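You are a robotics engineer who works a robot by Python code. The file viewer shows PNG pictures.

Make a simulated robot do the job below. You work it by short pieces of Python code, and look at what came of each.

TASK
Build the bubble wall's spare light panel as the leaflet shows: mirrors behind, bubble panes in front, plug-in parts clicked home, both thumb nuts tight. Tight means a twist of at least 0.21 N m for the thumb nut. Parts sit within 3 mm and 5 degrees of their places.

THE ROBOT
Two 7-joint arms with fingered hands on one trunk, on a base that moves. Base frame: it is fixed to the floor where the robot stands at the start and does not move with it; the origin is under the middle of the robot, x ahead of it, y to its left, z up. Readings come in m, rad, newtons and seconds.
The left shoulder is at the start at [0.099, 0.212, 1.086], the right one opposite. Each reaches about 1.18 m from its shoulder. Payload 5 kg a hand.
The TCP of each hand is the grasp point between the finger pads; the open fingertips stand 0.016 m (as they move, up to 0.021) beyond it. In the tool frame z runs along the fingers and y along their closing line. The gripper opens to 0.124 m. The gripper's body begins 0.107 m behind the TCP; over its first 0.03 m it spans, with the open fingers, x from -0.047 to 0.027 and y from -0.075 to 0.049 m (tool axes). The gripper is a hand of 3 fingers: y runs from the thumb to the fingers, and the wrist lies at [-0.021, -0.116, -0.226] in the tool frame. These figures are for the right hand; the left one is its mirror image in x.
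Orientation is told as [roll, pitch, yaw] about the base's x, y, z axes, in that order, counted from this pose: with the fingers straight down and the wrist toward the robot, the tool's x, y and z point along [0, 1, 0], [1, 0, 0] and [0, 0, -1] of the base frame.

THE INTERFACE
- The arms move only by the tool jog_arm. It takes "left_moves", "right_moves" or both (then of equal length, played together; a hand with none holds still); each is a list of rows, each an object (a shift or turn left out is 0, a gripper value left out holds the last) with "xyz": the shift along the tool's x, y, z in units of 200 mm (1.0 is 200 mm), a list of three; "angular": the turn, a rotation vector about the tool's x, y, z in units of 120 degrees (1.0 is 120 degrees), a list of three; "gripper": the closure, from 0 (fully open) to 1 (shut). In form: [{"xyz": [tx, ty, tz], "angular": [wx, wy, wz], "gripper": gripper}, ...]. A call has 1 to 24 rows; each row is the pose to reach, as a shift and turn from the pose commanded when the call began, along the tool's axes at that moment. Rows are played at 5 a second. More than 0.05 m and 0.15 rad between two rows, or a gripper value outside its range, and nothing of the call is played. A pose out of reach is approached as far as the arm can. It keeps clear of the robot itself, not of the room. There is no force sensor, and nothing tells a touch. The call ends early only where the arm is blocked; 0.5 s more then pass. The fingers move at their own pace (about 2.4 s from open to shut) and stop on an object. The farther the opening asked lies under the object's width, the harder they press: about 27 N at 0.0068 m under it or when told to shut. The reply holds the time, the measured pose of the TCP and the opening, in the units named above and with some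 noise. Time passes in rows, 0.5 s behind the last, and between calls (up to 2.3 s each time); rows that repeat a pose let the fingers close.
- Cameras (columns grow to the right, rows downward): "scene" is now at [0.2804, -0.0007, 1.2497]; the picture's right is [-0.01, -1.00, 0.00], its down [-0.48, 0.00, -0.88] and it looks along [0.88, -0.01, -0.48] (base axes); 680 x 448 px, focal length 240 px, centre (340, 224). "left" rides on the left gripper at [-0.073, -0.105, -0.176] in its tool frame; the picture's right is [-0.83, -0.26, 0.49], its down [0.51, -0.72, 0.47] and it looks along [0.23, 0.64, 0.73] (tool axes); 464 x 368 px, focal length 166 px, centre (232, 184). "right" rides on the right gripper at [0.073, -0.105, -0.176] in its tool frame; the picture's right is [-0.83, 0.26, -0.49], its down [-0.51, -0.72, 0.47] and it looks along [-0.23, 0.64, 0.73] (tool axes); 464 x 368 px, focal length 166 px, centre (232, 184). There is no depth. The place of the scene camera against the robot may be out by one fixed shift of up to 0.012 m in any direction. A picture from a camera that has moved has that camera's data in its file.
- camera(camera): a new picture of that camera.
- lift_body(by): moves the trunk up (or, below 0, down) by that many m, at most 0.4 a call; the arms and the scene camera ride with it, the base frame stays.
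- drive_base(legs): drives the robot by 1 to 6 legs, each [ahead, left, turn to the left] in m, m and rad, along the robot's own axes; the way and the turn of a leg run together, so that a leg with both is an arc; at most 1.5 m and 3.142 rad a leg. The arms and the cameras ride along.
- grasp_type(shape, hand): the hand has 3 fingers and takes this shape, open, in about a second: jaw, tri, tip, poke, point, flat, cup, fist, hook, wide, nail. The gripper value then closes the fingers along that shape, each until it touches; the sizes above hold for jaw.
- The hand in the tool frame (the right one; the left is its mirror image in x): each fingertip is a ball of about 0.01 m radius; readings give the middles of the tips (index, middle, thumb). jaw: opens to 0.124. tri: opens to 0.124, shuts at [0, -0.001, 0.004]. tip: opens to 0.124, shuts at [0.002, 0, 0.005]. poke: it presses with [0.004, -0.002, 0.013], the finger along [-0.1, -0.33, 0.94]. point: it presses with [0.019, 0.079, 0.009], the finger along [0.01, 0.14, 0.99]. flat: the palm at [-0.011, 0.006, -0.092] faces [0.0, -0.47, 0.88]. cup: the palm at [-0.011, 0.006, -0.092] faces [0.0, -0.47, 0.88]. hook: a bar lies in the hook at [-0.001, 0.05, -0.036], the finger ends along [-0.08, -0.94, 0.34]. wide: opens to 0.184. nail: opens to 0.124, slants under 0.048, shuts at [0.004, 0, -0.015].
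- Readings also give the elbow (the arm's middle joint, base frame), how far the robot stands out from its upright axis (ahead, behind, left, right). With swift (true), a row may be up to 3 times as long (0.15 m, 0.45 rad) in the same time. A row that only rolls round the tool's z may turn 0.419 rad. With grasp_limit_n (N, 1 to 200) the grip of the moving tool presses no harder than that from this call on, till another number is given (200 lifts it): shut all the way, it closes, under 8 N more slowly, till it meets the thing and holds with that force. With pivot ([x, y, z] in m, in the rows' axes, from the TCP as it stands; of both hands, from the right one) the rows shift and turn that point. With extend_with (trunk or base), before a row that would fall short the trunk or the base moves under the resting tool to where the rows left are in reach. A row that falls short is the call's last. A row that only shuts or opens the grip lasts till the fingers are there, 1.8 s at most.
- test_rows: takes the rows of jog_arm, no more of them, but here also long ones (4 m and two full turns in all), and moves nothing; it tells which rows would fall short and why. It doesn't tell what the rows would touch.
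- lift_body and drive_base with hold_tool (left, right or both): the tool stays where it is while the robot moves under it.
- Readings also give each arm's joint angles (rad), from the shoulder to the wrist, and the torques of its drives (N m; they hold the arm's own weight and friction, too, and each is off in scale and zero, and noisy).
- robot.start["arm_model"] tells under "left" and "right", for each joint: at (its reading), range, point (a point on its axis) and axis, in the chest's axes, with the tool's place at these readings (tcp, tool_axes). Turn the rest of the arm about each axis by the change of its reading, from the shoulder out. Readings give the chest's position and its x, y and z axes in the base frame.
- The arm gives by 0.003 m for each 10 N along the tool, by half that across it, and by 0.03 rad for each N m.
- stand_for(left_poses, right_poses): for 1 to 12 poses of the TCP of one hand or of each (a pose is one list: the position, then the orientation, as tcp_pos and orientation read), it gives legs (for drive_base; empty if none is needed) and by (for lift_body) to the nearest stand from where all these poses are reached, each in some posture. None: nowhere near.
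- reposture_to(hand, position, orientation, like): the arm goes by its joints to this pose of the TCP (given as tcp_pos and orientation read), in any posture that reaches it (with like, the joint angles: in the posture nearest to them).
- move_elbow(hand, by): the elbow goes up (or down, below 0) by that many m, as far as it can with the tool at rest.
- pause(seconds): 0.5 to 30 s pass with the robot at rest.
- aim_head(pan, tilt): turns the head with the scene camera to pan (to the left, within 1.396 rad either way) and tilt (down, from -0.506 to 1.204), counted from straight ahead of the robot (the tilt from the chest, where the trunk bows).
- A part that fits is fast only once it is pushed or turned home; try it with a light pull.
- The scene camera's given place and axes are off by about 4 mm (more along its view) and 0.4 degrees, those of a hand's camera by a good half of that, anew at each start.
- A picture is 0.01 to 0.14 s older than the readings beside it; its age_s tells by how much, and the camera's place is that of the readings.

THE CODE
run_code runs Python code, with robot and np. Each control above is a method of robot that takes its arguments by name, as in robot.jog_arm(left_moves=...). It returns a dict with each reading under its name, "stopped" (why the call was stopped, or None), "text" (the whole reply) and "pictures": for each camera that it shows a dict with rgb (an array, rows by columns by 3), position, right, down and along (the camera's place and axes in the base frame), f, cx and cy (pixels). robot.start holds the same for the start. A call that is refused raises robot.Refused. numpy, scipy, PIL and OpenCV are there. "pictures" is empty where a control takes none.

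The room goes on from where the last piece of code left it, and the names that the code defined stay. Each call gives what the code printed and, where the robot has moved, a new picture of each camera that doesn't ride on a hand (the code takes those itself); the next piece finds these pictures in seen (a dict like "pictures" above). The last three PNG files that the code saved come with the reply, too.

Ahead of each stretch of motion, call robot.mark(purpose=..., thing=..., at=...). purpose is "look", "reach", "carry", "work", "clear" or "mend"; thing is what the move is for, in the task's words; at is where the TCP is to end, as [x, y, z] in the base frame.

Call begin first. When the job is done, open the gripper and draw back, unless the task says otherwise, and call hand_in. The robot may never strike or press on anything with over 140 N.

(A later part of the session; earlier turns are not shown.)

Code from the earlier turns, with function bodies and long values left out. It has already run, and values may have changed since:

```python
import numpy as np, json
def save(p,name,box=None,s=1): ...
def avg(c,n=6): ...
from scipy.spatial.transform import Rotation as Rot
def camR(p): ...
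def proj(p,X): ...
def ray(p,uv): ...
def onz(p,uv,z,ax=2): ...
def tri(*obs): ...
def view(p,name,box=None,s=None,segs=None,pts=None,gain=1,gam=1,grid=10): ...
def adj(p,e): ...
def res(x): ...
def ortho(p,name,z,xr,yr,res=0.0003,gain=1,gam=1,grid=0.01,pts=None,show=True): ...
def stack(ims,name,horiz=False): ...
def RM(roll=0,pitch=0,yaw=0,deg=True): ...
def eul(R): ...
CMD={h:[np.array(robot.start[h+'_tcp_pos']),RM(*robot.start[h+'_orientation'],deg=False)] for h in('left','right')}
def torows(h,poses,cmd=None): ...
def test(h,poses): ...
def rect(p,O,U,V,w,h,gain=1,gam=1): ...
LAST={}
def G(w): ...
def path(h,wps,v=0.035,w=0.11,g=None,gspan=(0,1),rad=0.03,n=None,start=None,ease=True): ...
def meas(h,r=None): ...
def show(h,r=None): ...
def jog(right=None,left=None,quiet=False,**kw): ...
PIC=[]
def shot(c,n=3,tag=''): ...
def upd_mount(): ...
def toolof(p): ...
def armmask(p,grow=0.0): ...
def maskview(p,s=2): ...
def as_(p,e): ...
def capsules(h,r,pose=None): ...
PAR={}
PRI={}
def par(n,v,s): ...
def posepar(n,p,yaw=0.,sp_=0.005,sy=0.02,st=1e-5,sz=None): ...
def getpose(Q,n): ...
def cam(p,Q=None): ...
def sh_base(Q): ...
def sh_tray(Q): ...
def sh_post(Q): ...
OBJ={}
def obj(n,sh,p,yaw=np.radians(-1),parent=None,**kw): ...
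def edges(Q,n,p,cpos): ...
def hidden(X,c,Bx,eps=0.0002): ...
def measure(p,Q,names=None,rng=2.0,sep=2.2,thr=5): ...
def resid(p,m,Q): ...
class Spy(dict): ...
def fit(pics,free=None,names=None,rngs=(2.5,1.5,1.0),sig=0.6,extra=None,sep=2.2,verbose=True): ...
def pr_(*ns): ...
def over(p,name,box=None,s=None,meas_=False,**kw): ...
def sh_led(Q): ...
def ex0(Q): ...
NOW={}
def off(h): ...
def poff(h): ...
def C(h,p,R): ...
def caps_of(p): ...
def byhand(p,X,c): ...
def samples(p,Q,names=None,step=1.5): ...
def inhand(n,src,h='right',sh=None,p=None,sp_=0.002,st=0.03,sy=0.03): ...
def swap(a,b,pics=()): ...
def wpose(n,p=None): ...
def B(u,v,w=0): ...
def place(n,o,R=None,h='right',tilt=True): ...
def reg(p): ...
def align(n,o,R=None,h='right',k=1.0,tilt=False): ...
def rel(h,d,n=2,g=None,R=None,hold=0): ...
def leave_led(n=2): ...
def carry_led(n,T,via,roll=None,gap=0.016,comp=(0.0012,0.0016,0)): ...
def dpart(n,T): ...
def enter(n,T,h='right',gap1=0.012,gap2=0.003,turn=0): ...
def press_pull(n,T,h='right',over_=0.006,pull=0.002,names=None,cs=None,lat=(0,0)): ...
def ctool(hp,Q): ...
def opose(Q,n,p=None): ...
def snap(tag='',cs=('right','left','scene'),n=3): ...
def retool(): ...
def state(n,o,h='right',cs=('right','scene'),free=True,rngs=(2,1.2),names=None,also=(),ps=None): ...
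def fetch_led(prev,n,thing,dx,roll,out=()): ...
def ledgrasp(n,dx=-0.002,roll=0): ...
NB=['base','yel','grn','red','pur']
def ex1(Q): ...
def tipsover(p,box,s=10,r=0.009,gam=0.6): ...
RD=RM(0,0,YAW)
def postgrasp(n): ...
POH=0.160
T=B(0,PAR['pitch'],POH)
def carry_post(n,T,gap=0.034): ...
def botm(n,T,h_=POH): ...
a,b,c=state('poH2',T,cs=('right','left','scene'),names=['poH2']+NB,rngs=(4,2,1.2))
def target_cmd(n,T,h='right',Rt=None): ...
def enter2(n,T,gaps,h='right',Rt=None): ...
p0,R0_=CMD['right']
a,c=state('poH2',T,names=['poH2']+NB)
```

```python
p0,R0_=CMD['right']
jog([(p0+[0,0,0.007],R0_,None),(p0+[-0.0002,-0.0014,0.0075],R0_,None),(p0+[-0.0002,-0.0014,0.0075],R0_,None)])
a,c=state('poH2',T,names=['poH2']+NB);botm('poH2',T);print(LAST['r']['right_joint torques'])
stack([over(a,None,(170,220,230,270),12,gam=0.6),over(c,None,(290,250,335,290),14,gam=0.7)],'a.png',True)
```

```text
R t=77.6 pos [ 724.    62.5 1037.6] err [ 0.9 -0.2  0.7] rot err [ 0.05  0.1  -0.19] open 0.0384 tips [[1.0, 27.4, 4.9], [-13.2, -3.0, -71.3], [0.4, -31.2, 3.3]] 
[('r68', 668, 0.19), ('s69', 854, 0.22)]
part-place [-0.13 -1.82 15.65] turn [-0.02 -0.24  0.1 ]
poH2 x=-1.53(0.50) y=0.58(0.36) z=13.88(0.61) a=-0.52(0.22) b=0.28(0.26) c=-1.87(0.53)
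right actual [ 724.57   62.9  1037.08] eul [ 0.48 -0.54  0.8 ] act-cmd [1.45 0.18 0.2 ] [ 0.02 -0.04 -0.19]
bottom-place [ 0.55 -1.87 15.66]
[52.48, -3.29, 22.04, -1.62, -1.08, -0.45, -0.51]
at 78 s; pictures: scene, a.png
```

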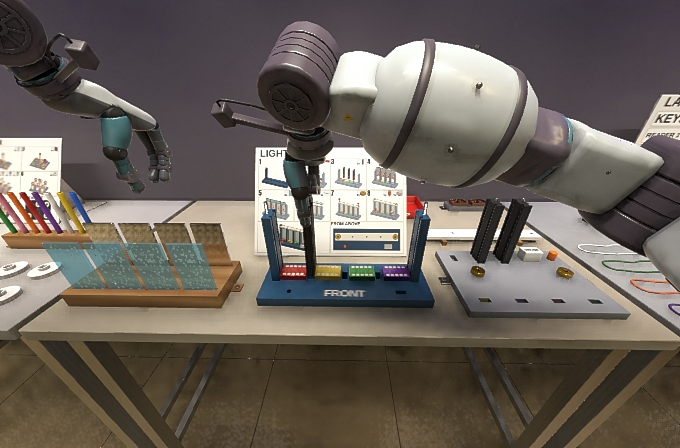

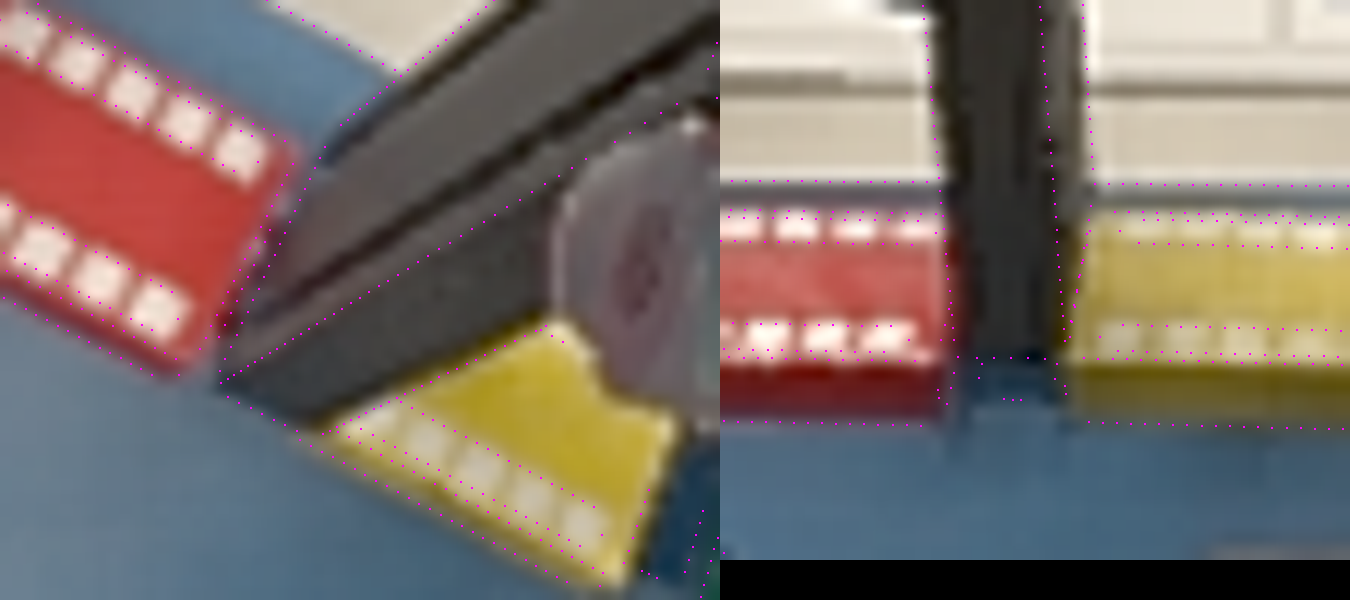

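```python
for s_ in(0.6,0.7):
    LAST['r']=robot.pause(seconds=s_)
    a,c=state('poH2',T,names=['poH2']+NB);botm('poH2',T)
```

```text
[('r70', 675, 0.19), ('s71', 862, 0.21)]
part-place [ 0.11 -1.66 15.59] turn [ 0.36 -0.1   0.23]
poH2 x=-1.45(0.51) y=0.72(0.36) z=13.87(0.62) a=-0.13(0.22) b=0.40(0.26) c=-1.73(0.52)
right actual [ 724.73   62.92 1037.02] eul [ 0.48 -0.52  0.8 ] act-cmd [1.61 0.2  0.13] [ 0.02 -0.02 -0.19]
bottom-place [ 0.39 -0.65 15.59]
[('r72', 666, 0.19), ('s73', 860, 0.22)]
part-place [ 0.06 -1.57 15.68] turn [0.13 0.05 0.07]
poH2 x=-1.55(0.50) y=0.75(0.36) z=13.93(0.60) a=-0.36(0.22) b=0.54(0.25) c=-1.90(0.53)
right actual [ 724.78   62.98 1037.06] eul [ 0.48 -0.51  0.8 ] act-cmd [1.66 0.26 0.17] [ 0.01 -0.01 -0.19]
bottom-place [-0.07 -1.2  15.68]
at 79 s; pictures: scene
```

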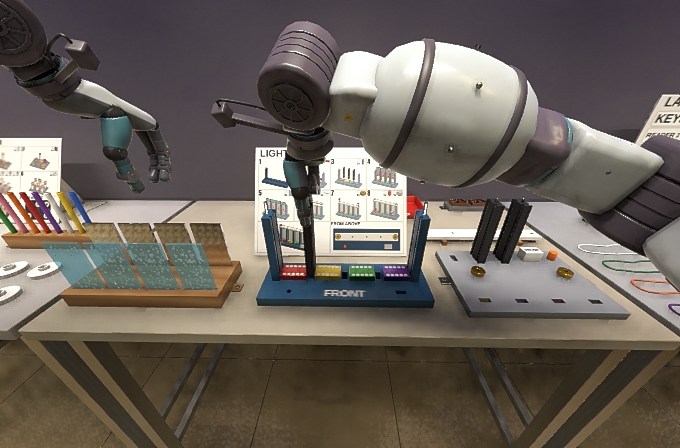

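```python
p0,R0_=CMD['right']
q=p0+[-0.0002,0.0010,0]
jog([(p0+[-0.0001,0.0005,0],R0_,None),(q,R0_,None),(q,R0_,None),(q,R0_,None)]+[(q+[0,0,-z],R0_,None) for z in(0.002,0.004,0.007)])
a,c=state('poH2',T,names=['poH2']+NB);botm('poH2',T);print(LAST['r']['right_joint torques'])
stack([over(a,None,(170,220,230,270),12,gam=0.6),over(c,None,(290,250,335,290),14,gam=0.7)],'a.png',True)
```

```text
R t=80.8 pos [ 724.9   64.6 1033.2] err [2.  0.9 3.3] rot err [ 0.17 -0.01 -0.19] open 0.0384 tips [[1.0, 27.4, 4.9], [-13.2, -3.0, -71.3], [0.4, -31.1, 2.7]] 
[('r74', 685, 0.18), ('s75', 850, 0.21)]
part-place [-0.72 -1.94 12.25] turn [ 0.83 -0.46  0.34]
poH2 x=-1.82(0.51) y=0.56(0.37) z=13.88(0.62) a=0.22(0.23) b=0.15(0.26) c=-1.57(0.53)
right actual [ 724.29   62.85 1033.68] eul [ 0.6  -0.62  0.75] act-cmd [ 1.38 -0.87  3.8 ] [ 0.14 -0.12 -0.24]
bottom-place [ 0.54  0.4  12.27]
[45.72, -3.84, 17.82, -1.48, -0.33, -0.23, -0.54]
at 81 s; pictures: scene, a.png
```

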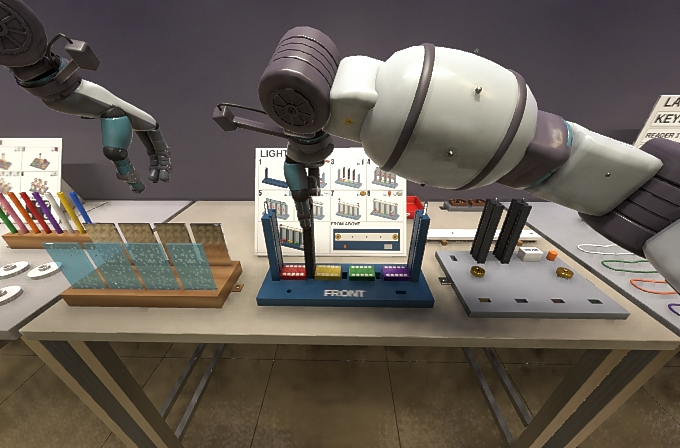

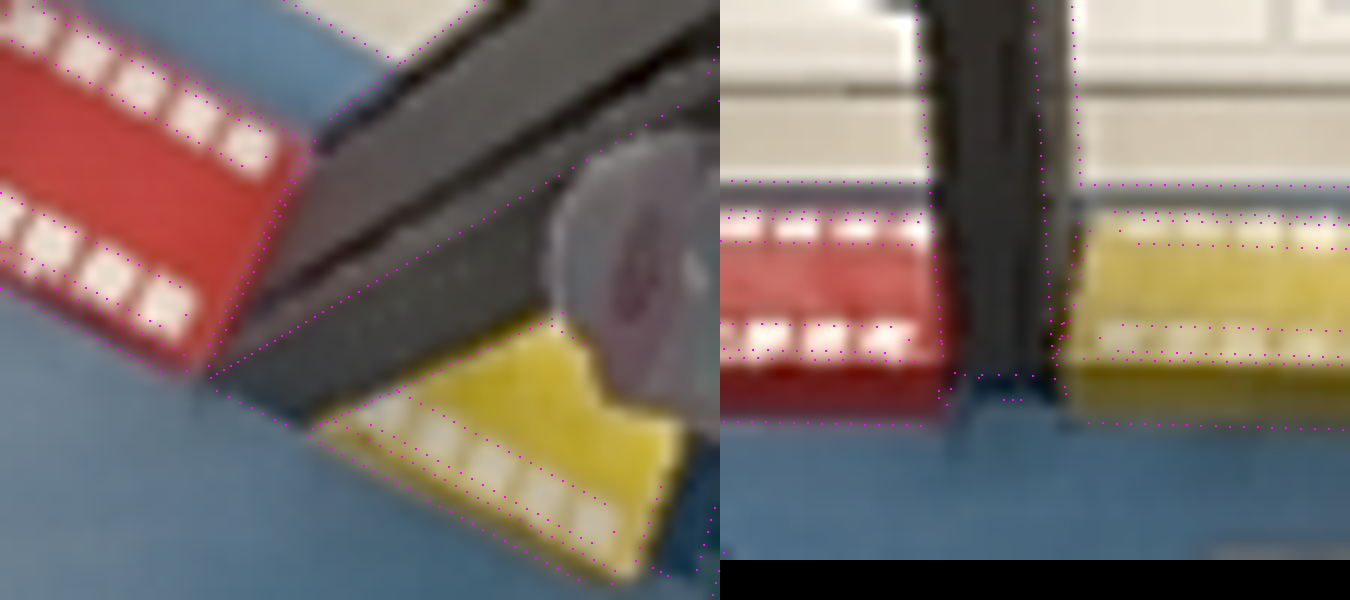

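```python
byid={p['id']:p for p in PIC}
def plugsegs(n,p,L,u=0.012,v=0.006):
    o,R=opose(PAR,n,p);z0=-PAR['po.h'];V=[(a,b) for a,b in((-u,-v),(u,-v),(u,v),(-u,v))];S=[]
    for i in range(4):
        S.append((o+R@[*V[i],z0-L],o+R@[*V[(i+1)%4],z0-L]));S.append((o+R@[*V[i],z0],o+R@[*V[i],z0-L]))
    return S
p=byid[60]
i1=view(cam(p),'tmp_.jpg',(450,218,480,245),22,gam=0.7,grid=0)
i2=view(cam(p),'tmp_.jpg',(450,218,480,245),22,gam=0.7,grid=0,segs=plugsegs('poH1',p,0.012))
stack([i1,i2],'a.png',True)
ps=[byid[i] for i in(43,45,47,51,52,54,56,58,60)]
fit(ps,free=['red','yel','grn','pur'],names=NB,rngs=(1.2,1.0));pr_('red','yel','grn','pur')
zl=PAR['base.z']+0.0137
stack([ortho(cam(byid[i]),None,zl,(0.69,0.755),(-0.03,0.14),res=0.00014,grid=0.005,gam=0.7) for i in(47,68,74)],'b.png')
```

```text
[('r43', 1388, 0.15), ('r45', 1435, 0.14), ('r47', 1481, 0.23), ('r51', 545, 0.17), ('s52', 770, 0.2), ('s54', 771, 0.21), ('s56', 770, 0.2), ('s58', 771, 0.2), ('s60', 769, 0.19)]
red x=0.08(0.16) y=117.08(0.19) z=13.86(0.26) c=-0.90(0.19)
yel x=0.06(0.20) y=38.87(0.15) z=14.04(0.33) c=-1.35(0.23)
grn x=0.06(0.13) y=-39.04(0.08) z=13.78(0.21) c=0.20(0.21)
pur x=-0.13(0.44) y=-117.09(0.19) z=13.69(0.35) c=0.22(0.67)
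at 81 s; pictures: a.png, b.png
```

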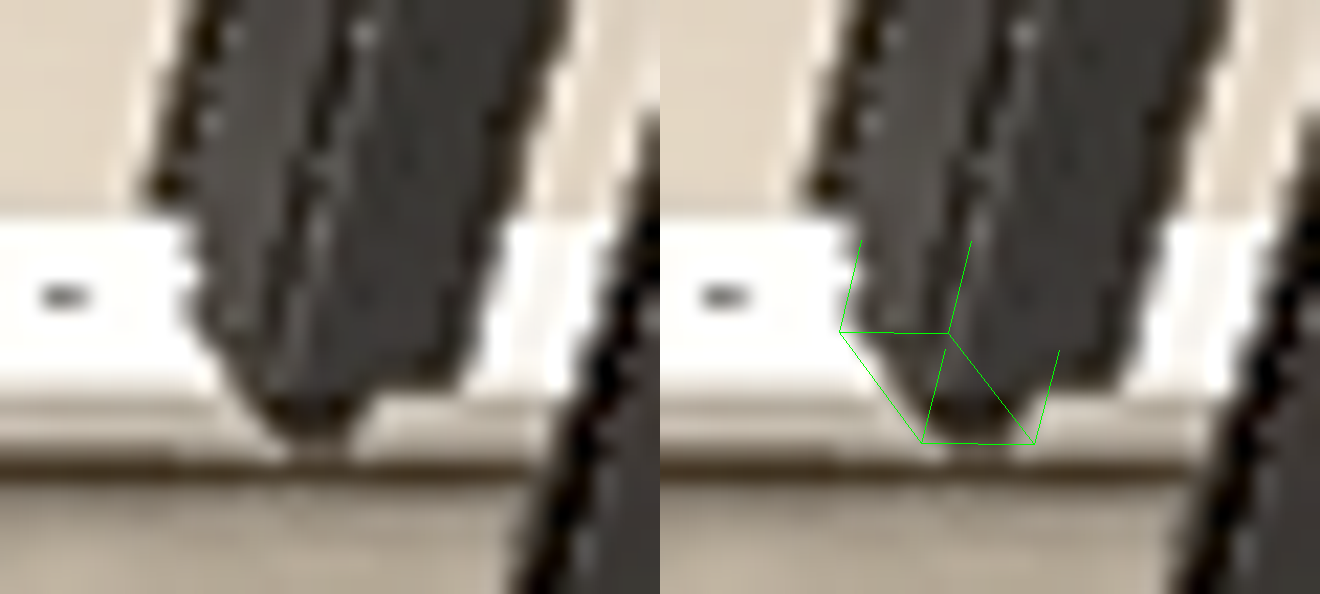

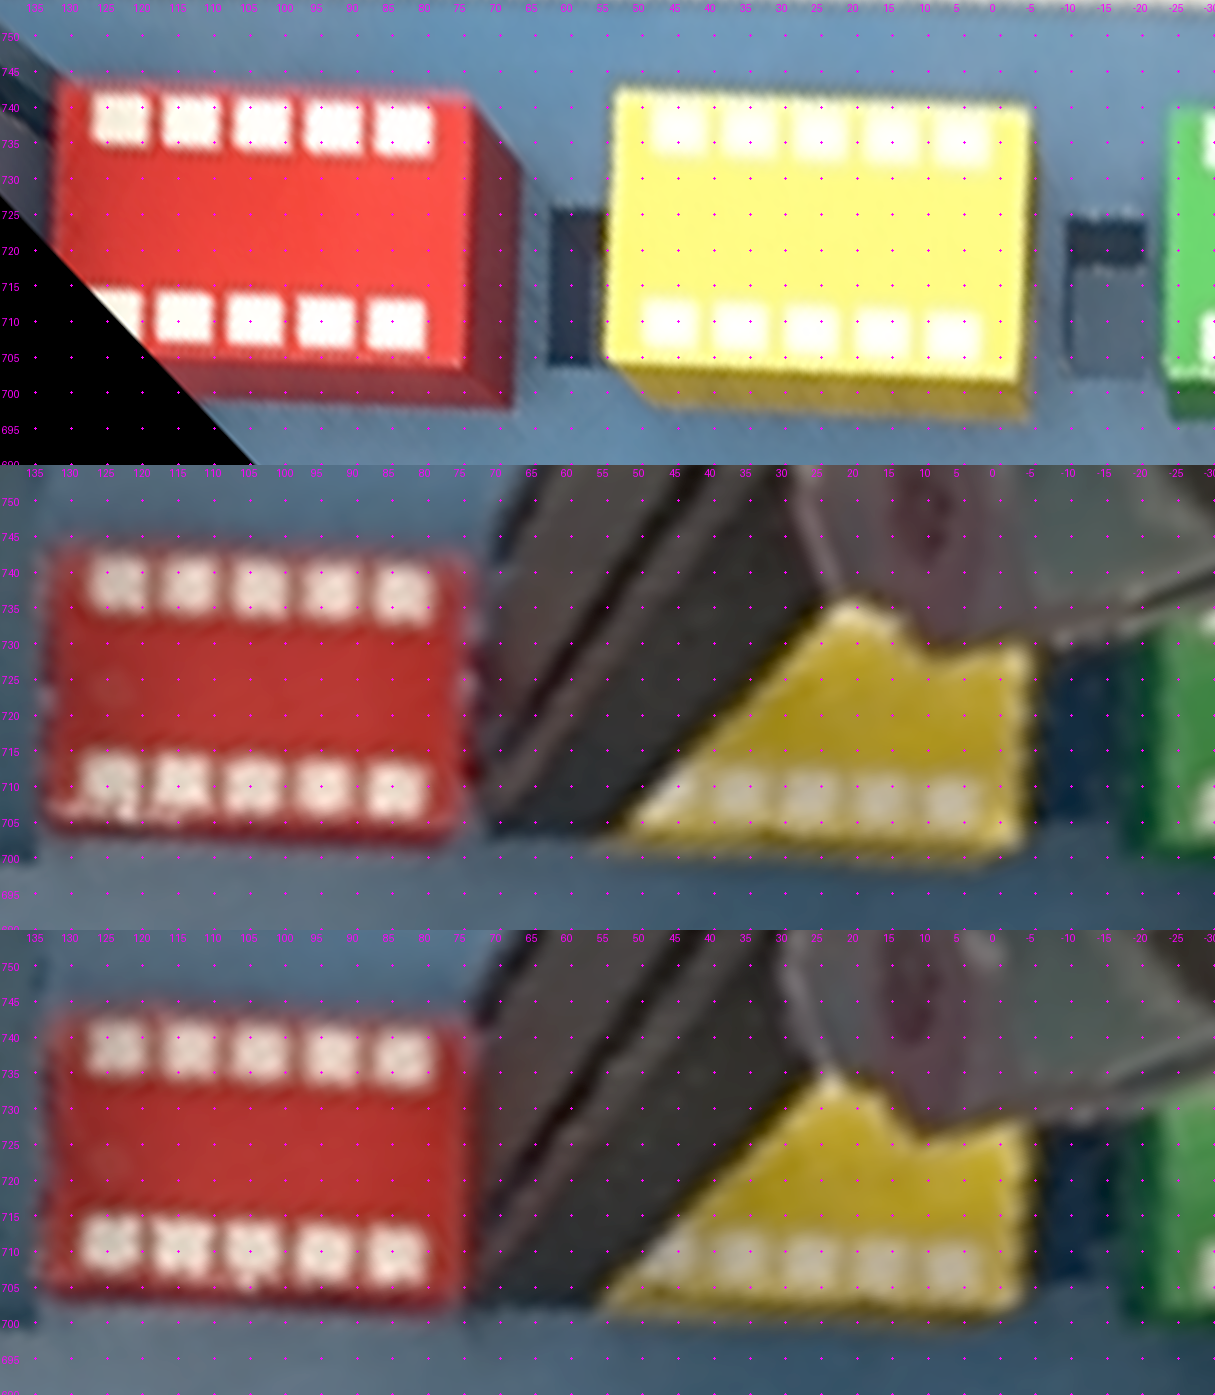

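```python
p0,R0_=CMD['right']
R1_=Rot.from_euler('z',-1.4,degrees=True).as_matrix()@R0_
q=p0+[0.0004,0.0012,0.0025]
jog([(p0+[0,0,0.0025],R0_,None),(q,R1_,None),(q,R1_,None),(q+[0,0,-0.002],R1_,None),(q+[0,0,-0.004],R1_,None)])
a,c=state('poH2',T,names=['poH2']+NB);botm('poH2',T);print(LAST['r']['right_joint torques'])
stack([over(a,None,(170,220,230,270),12,gam=0.6),over(c,None,(290,250,335,290),14,gam=0.7)],'a.png',True)
```

```text
R t=82.1 pos [ 723.4   64.8 1033.2] err [ 0.1 -0.1  4.8] rot err [ 0.17 -0.3   0.24] open 0.0388 tips [[1.2, 26.4, 3.5], [-13.2, -3.0, -71.3], [0.7, -30.4, 3.1]] 
[('r76', 720, 0.18), ('s77', 853, 0.22)]
part-place [-1.48 -0.52 12.21] turn [ 0.36 -0.62 -0.53]
poH2 x=-1.75(0.49) y=0.43(0.36) z=13.99(0.63) a=-0.25(0.22) b=0.16(0.25) c=-1.45(0.54)
right actual [ 723.53   64.37 1033.53] eul [ 0.59 -0.79 -0.24] act-cmd [ 0.21 -0.54  5.15] [ 0.13 -0.29  0.17]
bottom-place [ 0.26  0.48 12.22]
[43.1, -3.54, 15.97, -0.51, -0.16, -0.28, -0.57]
at 82 s; pictures: scene, a.png
```

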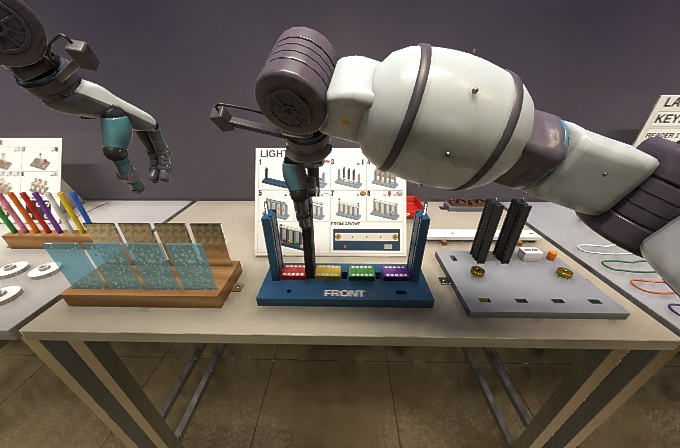

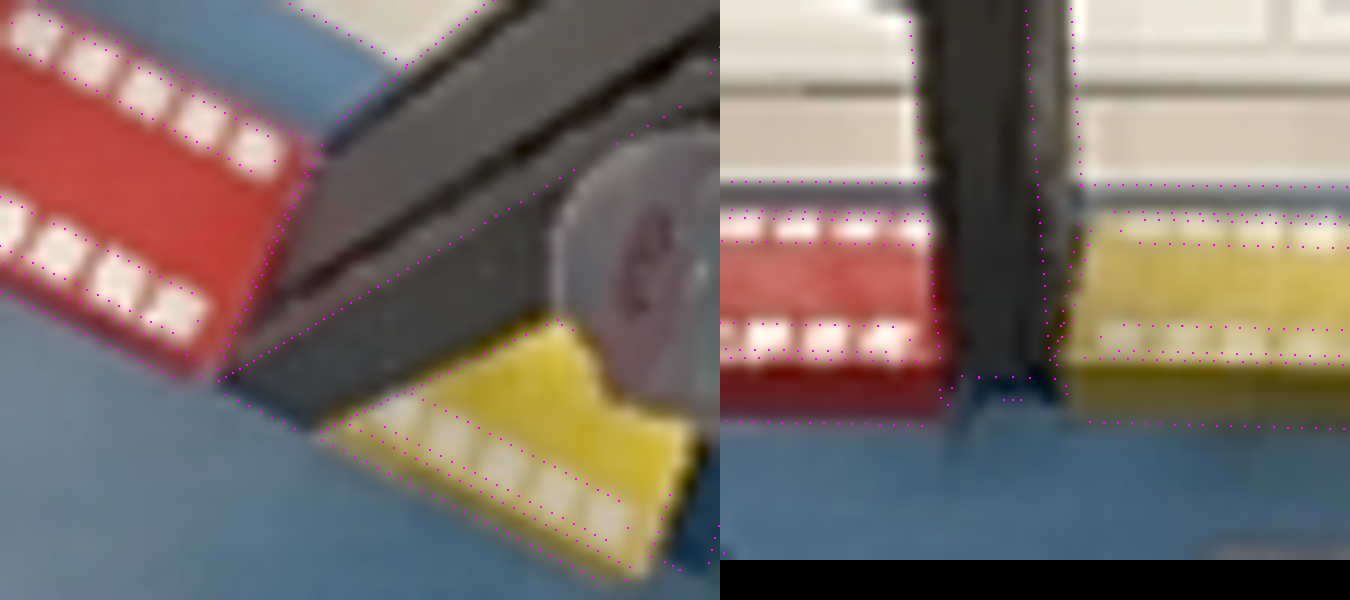

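```python
p0,R0_=CMD['right']
q=p0+[-0.0012,-0.0006,0.0075]
jog([(p0+[0,0,0.007],R0_,None),(p0+[-0.0006,-0.0003,0.0075],R0_,None),(q,R0_,None),(q,R0_,None)])
a,c=state('poH2',T,names=['poH2']+NB);botm('poH2',T)
LAST['r']=robot.pause(seconds=0.9)
a,c=state('poH2',T,names=['poH2']+NB);botm('poH2',T)
stack([over(a,None,(170,220,230,270),12,gam=0.6),over(c,None,(290,250,335,290),14,gam=0.7)],'a.png',True)
```

```text
R t=83.0 pos [ 723.9   62.9 1036.1] err [ 1.8 -1.4  0.2] rot err [ 0.05 -0.19  0.24] open 0.0387 tips [[0.7, 27.0, 5.8], [-13.2, -3.0, -71.3], [0.7, -30.4, 3.1]] 
[('r78', 695, 0.17), ('s79', 860, 0.22)]
part-place [-1.   -0.88 14.53] turn [ 0.4  -0.24 -0.46]
poH2 x=-1.81(0.50) y=0.38(0.37) z=13.84(0.63) a=-0.18(0.23) b=0.36(0.25) c=-1.42(0.54)
right actual [ 724.01   64.05 1036.01] eul [ 0.57 -0.61 -0.2 ] act-cmd [ 1.89 -0.27  0.12] [ 0.1  -0.11  0.21]
bottom-place [-0.33  0.23 14.54]
[('r80', 687, 0.16), ('s81', 866, 0.22)]
part-place [-0.81 -0.78 14.46] turn [ 0.3  -0.24 -0.45]
poH2 x=-1.78(0.50) y=0.41(0.35) z=13.81(0.62) a=-0.29(0.22) b=0.36(0.25) c=-1.42(0.53)
right actual [ 724.18   64.12 1035.96] eul [ 0.57 -0.61 -0.2 ] act-cmd [ 2.06 -0.2   0.08] [ 0.11 -0.11  0.21]
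bottom-place [-0.14  0.04 14.47]
at 84 s; pictures: scene, a.png
```

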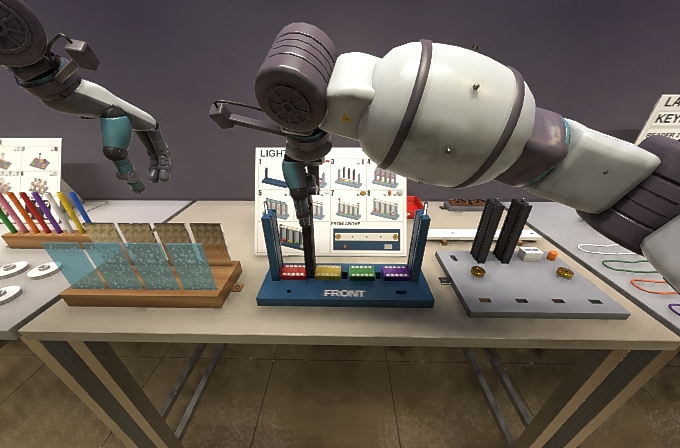

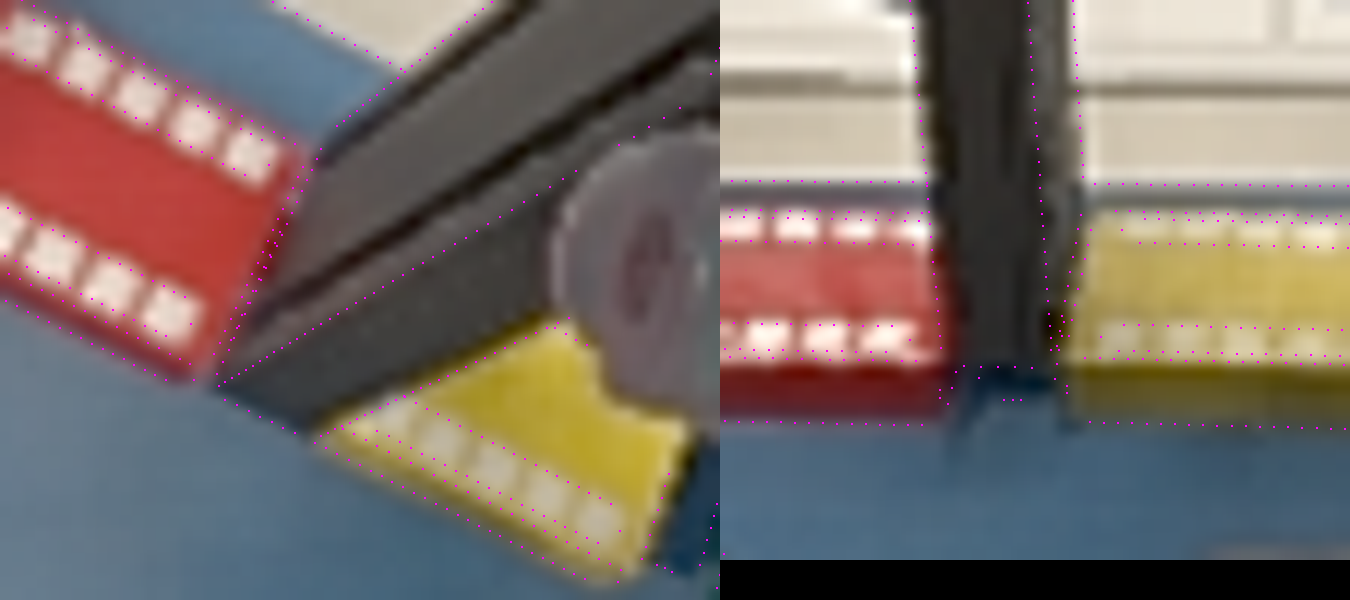

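```python
p0,R0_=CMD['right']
q=p0+[-0.0001,-0.0004,0]
jog([(q+[0,0,-z],R0_,None) for z in(0.0005,0.002,0.004,0.006)])
a,c=state('poH2',T,names=['poH2']+NB);botm('poH2',T);print(LAST['r']['right_joint torques'])
stack([over(a,None,(170,220,230,270),12,gam=0.6),over(c,None,(290,250,335,290),14,gam=0.7)],'a.png',True)
```

```text
R t=85.1 pos [ 724.6   64.9 1030.1] err [2.6 1.  0.2] rot err [ 0.05 -0.19  0.24] open 0.0387 tips [[0.7, 27.0, 5.8], [-13.2, -3.0, -71.3], [0.7, -30.4, 3.1]] 
[('r82', 700, 0.17), ('s83', 863, 0.22)]
part-place [-0.91 -0.64  8.79] turn [ 0.25 -0.25 -0.47]
poH2 x=-1.71(0.50) y=0.45(0.36) z=13.76(0.61) a=-0.34(0.21) b=0.43(0.25) c=-1.46(0.52)
right actual [ 724.02   64.22 1030.34] eul [ 0.57 -0.7  -0.18] act-cmd [2.01 0.31 0.45] [ 0.11 -0.2   0.23]
bottom-place [-0.21  0.06  8.79]
[51.48, -2.53, 21.55, -2.17, -1.18, -0.41, -0.51]
at 85 s; pictures: scene, a.png
```

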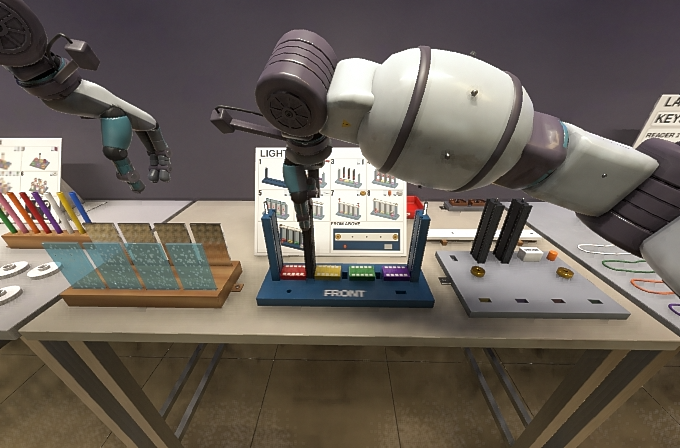

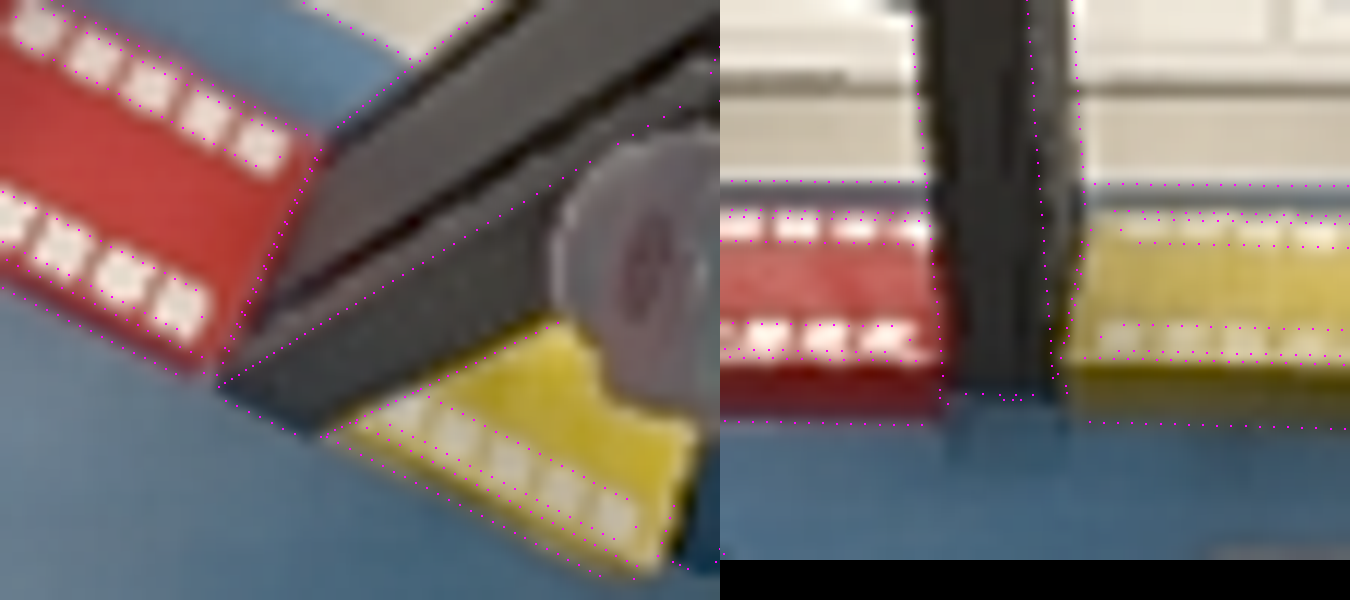

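```python
robot.mark(purpose='work',thing='first post',at=place('poH2',T)[0].tolist())
ok,ps=press_pull('poH2',T,names=['poH2']+NB,pull=0.003,lat=(0.0009,0.0006),over_=0.007);botm('poH2',T)
a,c=NOW['right'],NOW['scene']
stack([over(a,None,(160,160,280,300),6,gam=0.6),over(c,None,(265,170,365,295),6,gam=0.7)],'a.png',True)
```

```text
[('r84', 738, 0.19), ('s85', 849, 0.21)]
part-place [ 0.15  0.51 -1.35] turn [-0.42 -0.   -0.53]
poH2 x=-1.38(0.55) y=0.86(0.40) z=14.38(0.71) a=-1.08(0.27) b=0.84(0.40) c=-1.43(0.57)
right actual [ 724.82   64.96 1019.58] eul [ 0.64 -0.86 -0.27] act-cmd [1.9  0.44 5.03] [ 0.18 -0.36  0.14]
tq [45.1, -5.28, 16.89, -0.97, -0.04, -0.36, -0.42]
[('r86', 735, 0.16), ('s87', 860, 0.22)]
part-place [ 0.08  0.3  -0.24] turn [-0.3   0.03 -0.41]
poH2 x=-1.91(0.48) y=0.83(0.34) z=13.76(0.57) a=-0.90(0.22) b=0.62(0.24) c=-1.43(0.55)
right actual [ 725.22   64.77 1021.31] eul [ 0.58 -0.61 -0.14] act-cmd [ 2.3   0.25 -1.27] [ 0.12 -0.11  0.27]
tq [54.27, -3.24, 24.62, -1.94, -1.67, -0.6, -0.45]
pull: hand rose 1.73 mm, lag -1.27 mm
bottom-place [-0.02 -0.54 -0.24]
at 87 s; pictures: scene, a.png
```

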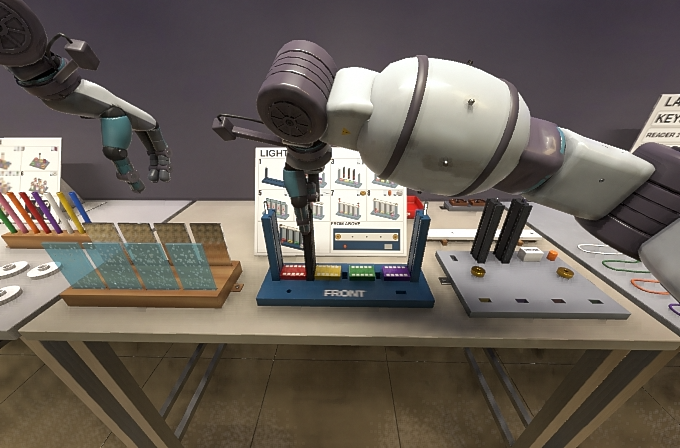

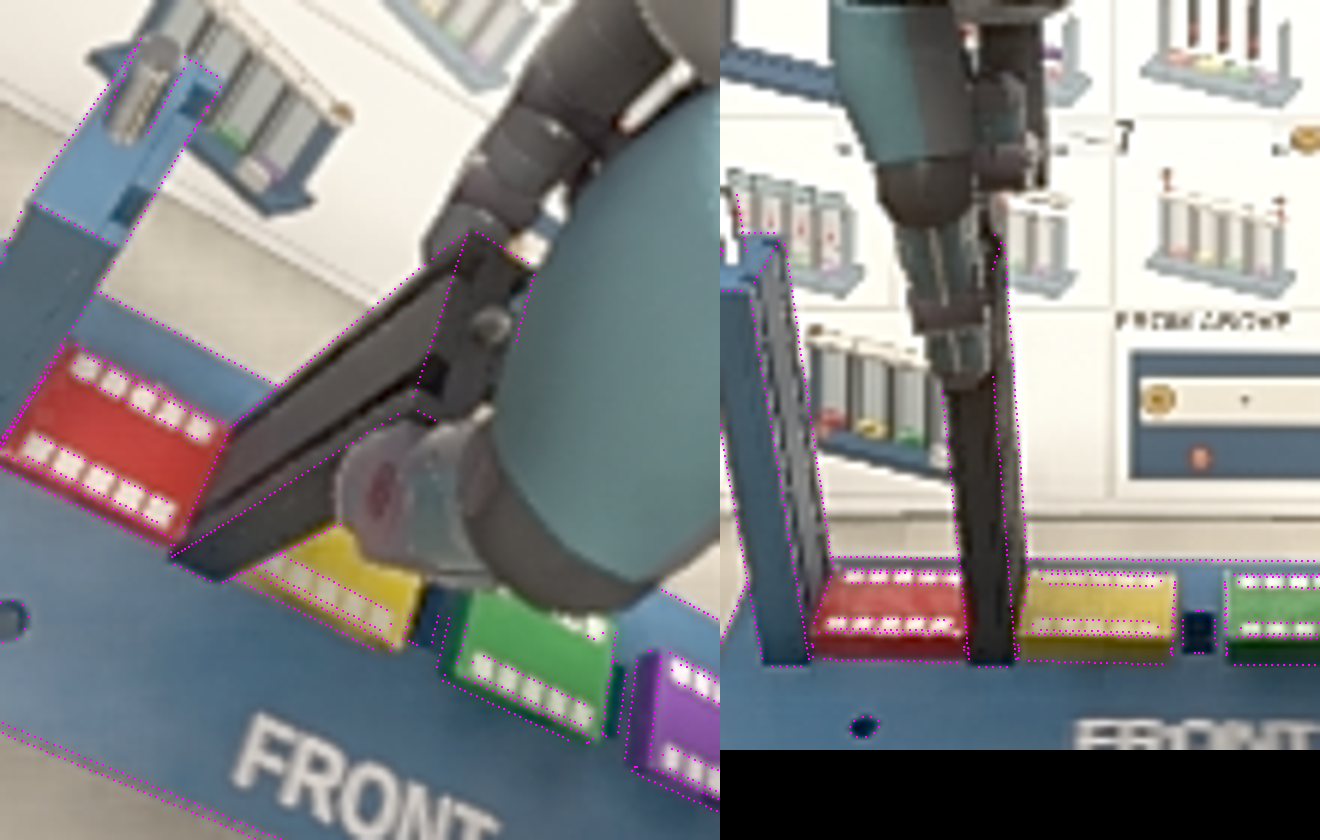

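```python
z0=NOW['tool']['right'][0][2]
jog(rel('right',[0,0,0.0015],n=1))
a,c=state('poH2',T,names=['poH2']+NB);print(LAST['r']['right_joint torques'],(NOW['tool']['right'][0][2]-z0)*1000)
```

```text
R t=87.4 pos [ 724.1   65.1 1021.7] err [ 1.2  0.6 -2.4] rot err [ 0.11 -0.07  0.35] open 0.037 tips [[0.7, 27.0, 5.8], [-13.2, -3.0, -71.3], [1.1, -31.2, 3.7]] 
[('r88', 738, 0.18), ('s89', 862, 0.22)]
part-place [ 0.08  0.36 -0.18] turn [-0.37  0.05 -0.41]
poH2 x=-1.87(0.48) y=1.12(0.35) z=13.34(0.59) a=-0.94(0.22) b=0.60(0.24) c=-1.44(0.57)
right actual [ 725.17   64.53 1021.78] eul [ 0.56 -0.56 -0.14] act-cmd [ 2.25  0.01 -2.3 ] [ 0.09 -0.06  0.27]
[57.14, -3.13, 27.38, -1.42, -1.88, -0.71, -0.29] 0.4721401516329937
at 87 s; pictures: scene
```

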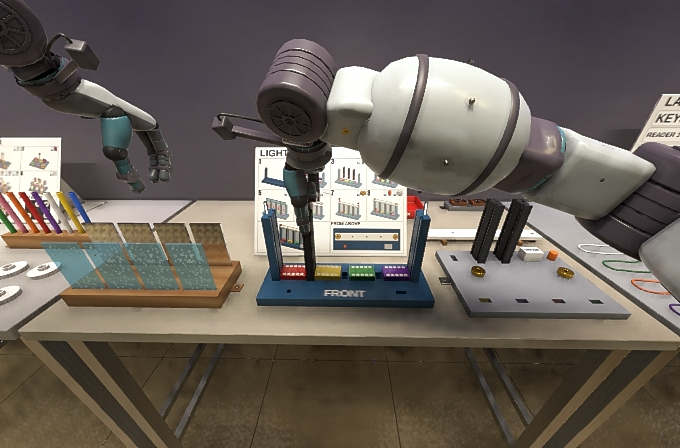

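```python
def fix(n,src,sh=None,st=0.01,sp_=0.001):
    "enter a placed part in the base's frame"
    w,R=opose(PAR,src,NOW);o,Rb=getpose(PAR,'base');obj(n,sh or OBJ[src][0],Rb.T@(w-o),parent='base',sp_=sp_,st=st)
    for k,v in zip('abc',Rot.from_matrix(Rb.T@R).as_euler('xyz')): par(n+'.'+k,v,PRI[n+'.'+k][1])
    swap(src,n)
fix('po1','poH2');NB=NB+['po1']
def fetch_post(prev,n,thing):
    gp=postgrasp(n)-[0.0012,0.0004,0]
    p0=CMD['right'][0]+[0,0,off('right')[0][2]+0.0003];R0_=CMD['right'][1]
    full=path('right',[(np.r_[p0[:2],1.097],R0_,0.03),(np.r_[gp[:2],1.097],RD,0.035),(gp,RD)],start=(p0,R0_),g=(G(0.062),G(0.062)),v=0.04)
    robot.mark(purpose='clear',thing=prev,at=(p0+[0,0,0.05]).tolist())
    jog([(p0,R0_,G(0.046)),(p0,R0_,G(0.058))]+full[:1],quiet=True)
    robot.mark(purpose='reach',thing=thing,at=gp.tolist())
    jog(full[1:]+[full[-1],(gp,RD,G(0.033))])
fetch_post('first post','post1_0','second post')
inhand('poH3','post1_0',st=0.02,sy=0.04,p=dict(tool={'right':meas('right')}));swap('post1_0','poH3')
a,c=state('poH3',getpose(PAR,'post1_0')[0],names=['poH3','tray','post2_0']+NB,rngs=(3,2,1.2),also=['po1']);pr_('po1')
stack([over(a,None,(160,160,280,280),7,gam=0.6),over(c,None,(440,170,540,280),7,gam=0.7)],'a.png',True)
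```

```text
R t=93.9 pos [ 795.  -361.  1014.4] err [ 2.6 -0.4 -0.2] rot err [ 0.28 -0.18  0.19] open 0.0383 tips [[2.2, 28.5, 5.1], [-13.6, -5.3, -64.6], [0.5, -30.1, 3.6]] 
[('r90', 764, 0.21), ('s91', 1575, 0.2)]
part-place [0.9  1.19 0.66] turn [-0.44  0.37  0.53]
poH3 x=-0.92(0.63) y=2.79(0.49) z=14.77(0.74) a=-0.64(0.22) b=0.66(0.25) c=0.39(0.64)
right actual [ 794.69 -360.99 1014.47] eul [ 0.2  -0.29 -1.02] act-cmd [ 2.28 -0.38 -0.12] [ 0.2  -0.29  0.14]
po1 x=-0.02(0.88) y=78.12(0.47) z=159.53(0.63) a=-0.20(0.32) b=-0.01(0.42) c=-0.23(0.70)
at 94 s; pictures: scene, a.png
```

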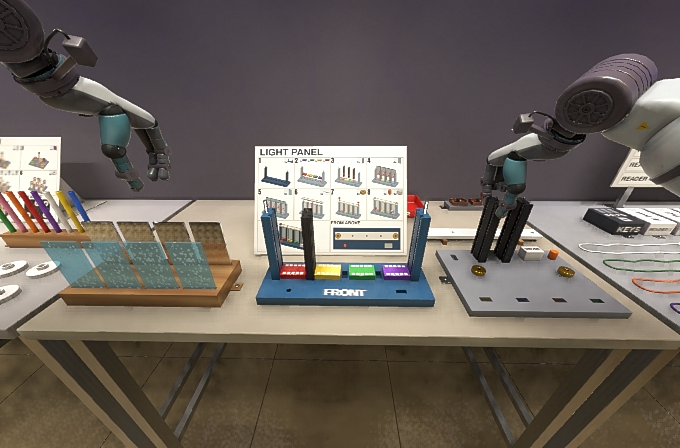

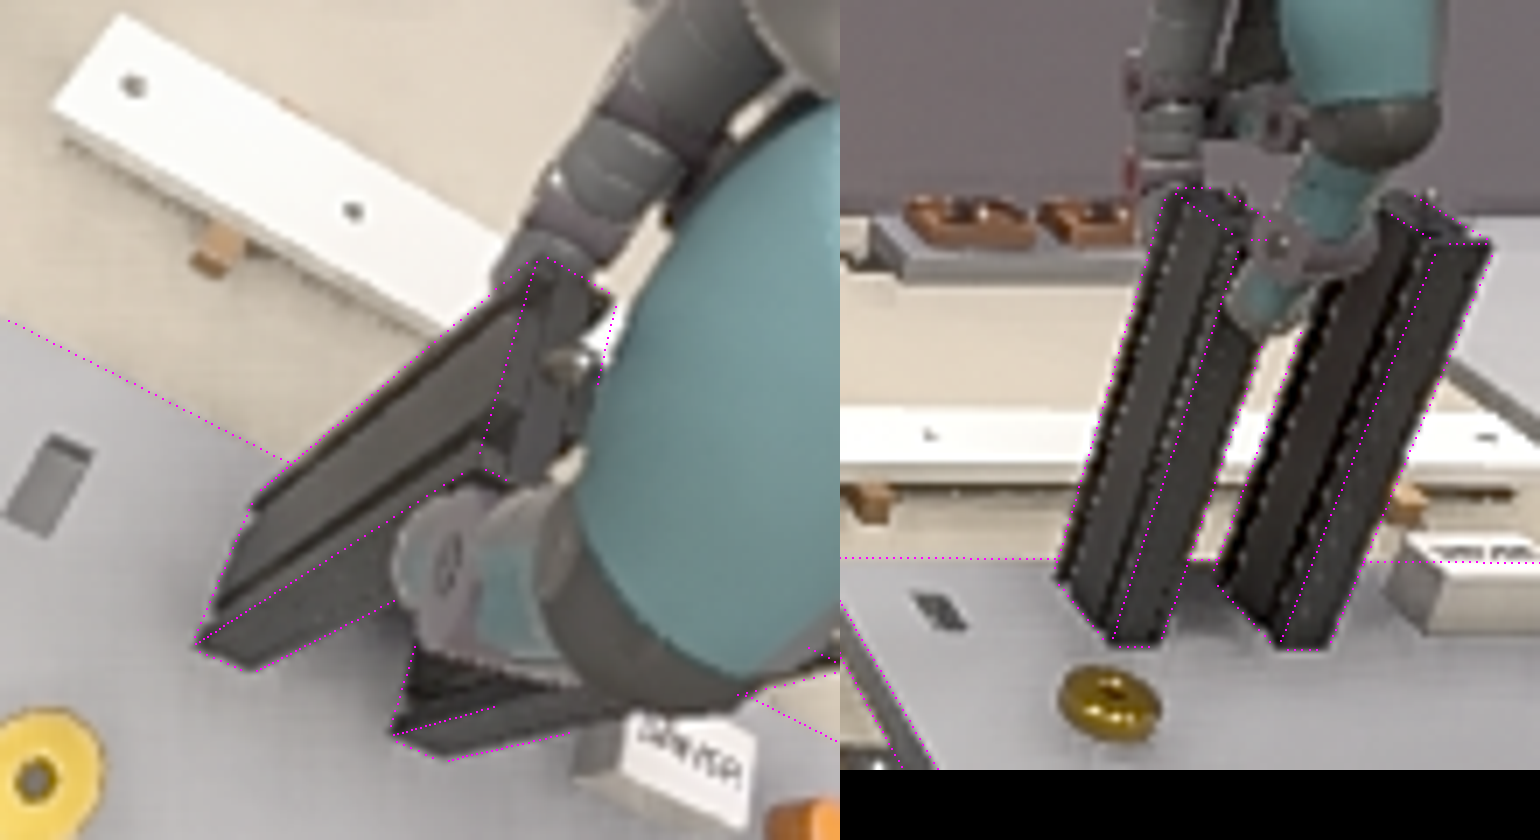

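```python
def Rz(d): return Rot.from_euler('z',d,degrees=True).as_matrix()
def carry_post(n,T,yaw,gap=0.031):
    Rt=Rz(yaw)@getpose(PAR,'base')[1];tp,tR=place(n,T+[0,0,gap],Rt,tilt=False);p0,R0_=CMD['right']
    pr=[(p0+[0,0,z],R0_,None) for z in(0.008,0.02)]
    pr+=path('right',[(np.r_[p0[:2],1.097],R0_,0.03),([0.787,-0.25,1.097],R0_,0.03),([0.787,min(tp[1]-0.04,-0.1) if tp[1]>-0.05 else -0.125,1.097],tR,0.04),([tp[0]+0.008,tp[1]-0.002,1.092],tR,0.02),(tp-[0.0012,0,0],tR)],v=0.03,start=pr[-1][:2])
    return pr+[pr[-1]]*2
T=B(-0.0002,-0.0001,POH)
robot.mark(purpose='carry',thing='second post',at=place('poH3',T)[0].tolist())
jog(carry_post('poH3',T,-0.6))
inhand('poH4','poH3',st=0.03,sy=0.03,sp_=0.001);swap('poH3','poH4')
a,c=state('poH4',T,names=['poH4']+NB,rngs=(4,3,2,1.2));botm('poH4',T)
stack([over(a,None,(160,160,280,300),6,gam=0.6),over(c,None,(295,170,395,295),6,gam=0.7)],'a.png',True)
```

```text
R t=98.2 pos [ 720.5  -15.1 1052.7] err [-0.4  0.7  1.2] rot err [ 0.05 -0.23 -0.08] open 0.0383 tips [[0.4, 27.8, 6.0], [-12.8, -2.2, -71.4], [1.1, -30.3, 3.2]] 
[('r92', 830, 0.18), ('s93', 976, 0.2)]
part-place [ 0.21 -0.31 31.64] turn [-0.43  0.44 -1.49]
poH4 x=-0.76(0.53) y=2.13(0.35) z=14.17(0.66) a=-0.49(0.20) b=0.65(0.31) c=-0.44(0.50)
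right actual [ 722.22  -15.48 1052.76] eul [ 0.06 -0.21 -2.22] act-cmd [1.31 0.36 1.24] [ 0.05 -0.21 -0.06]
bottom-place [-1.04 -1.47 31.65]
at 98 s; pictures: scene, a.png
```

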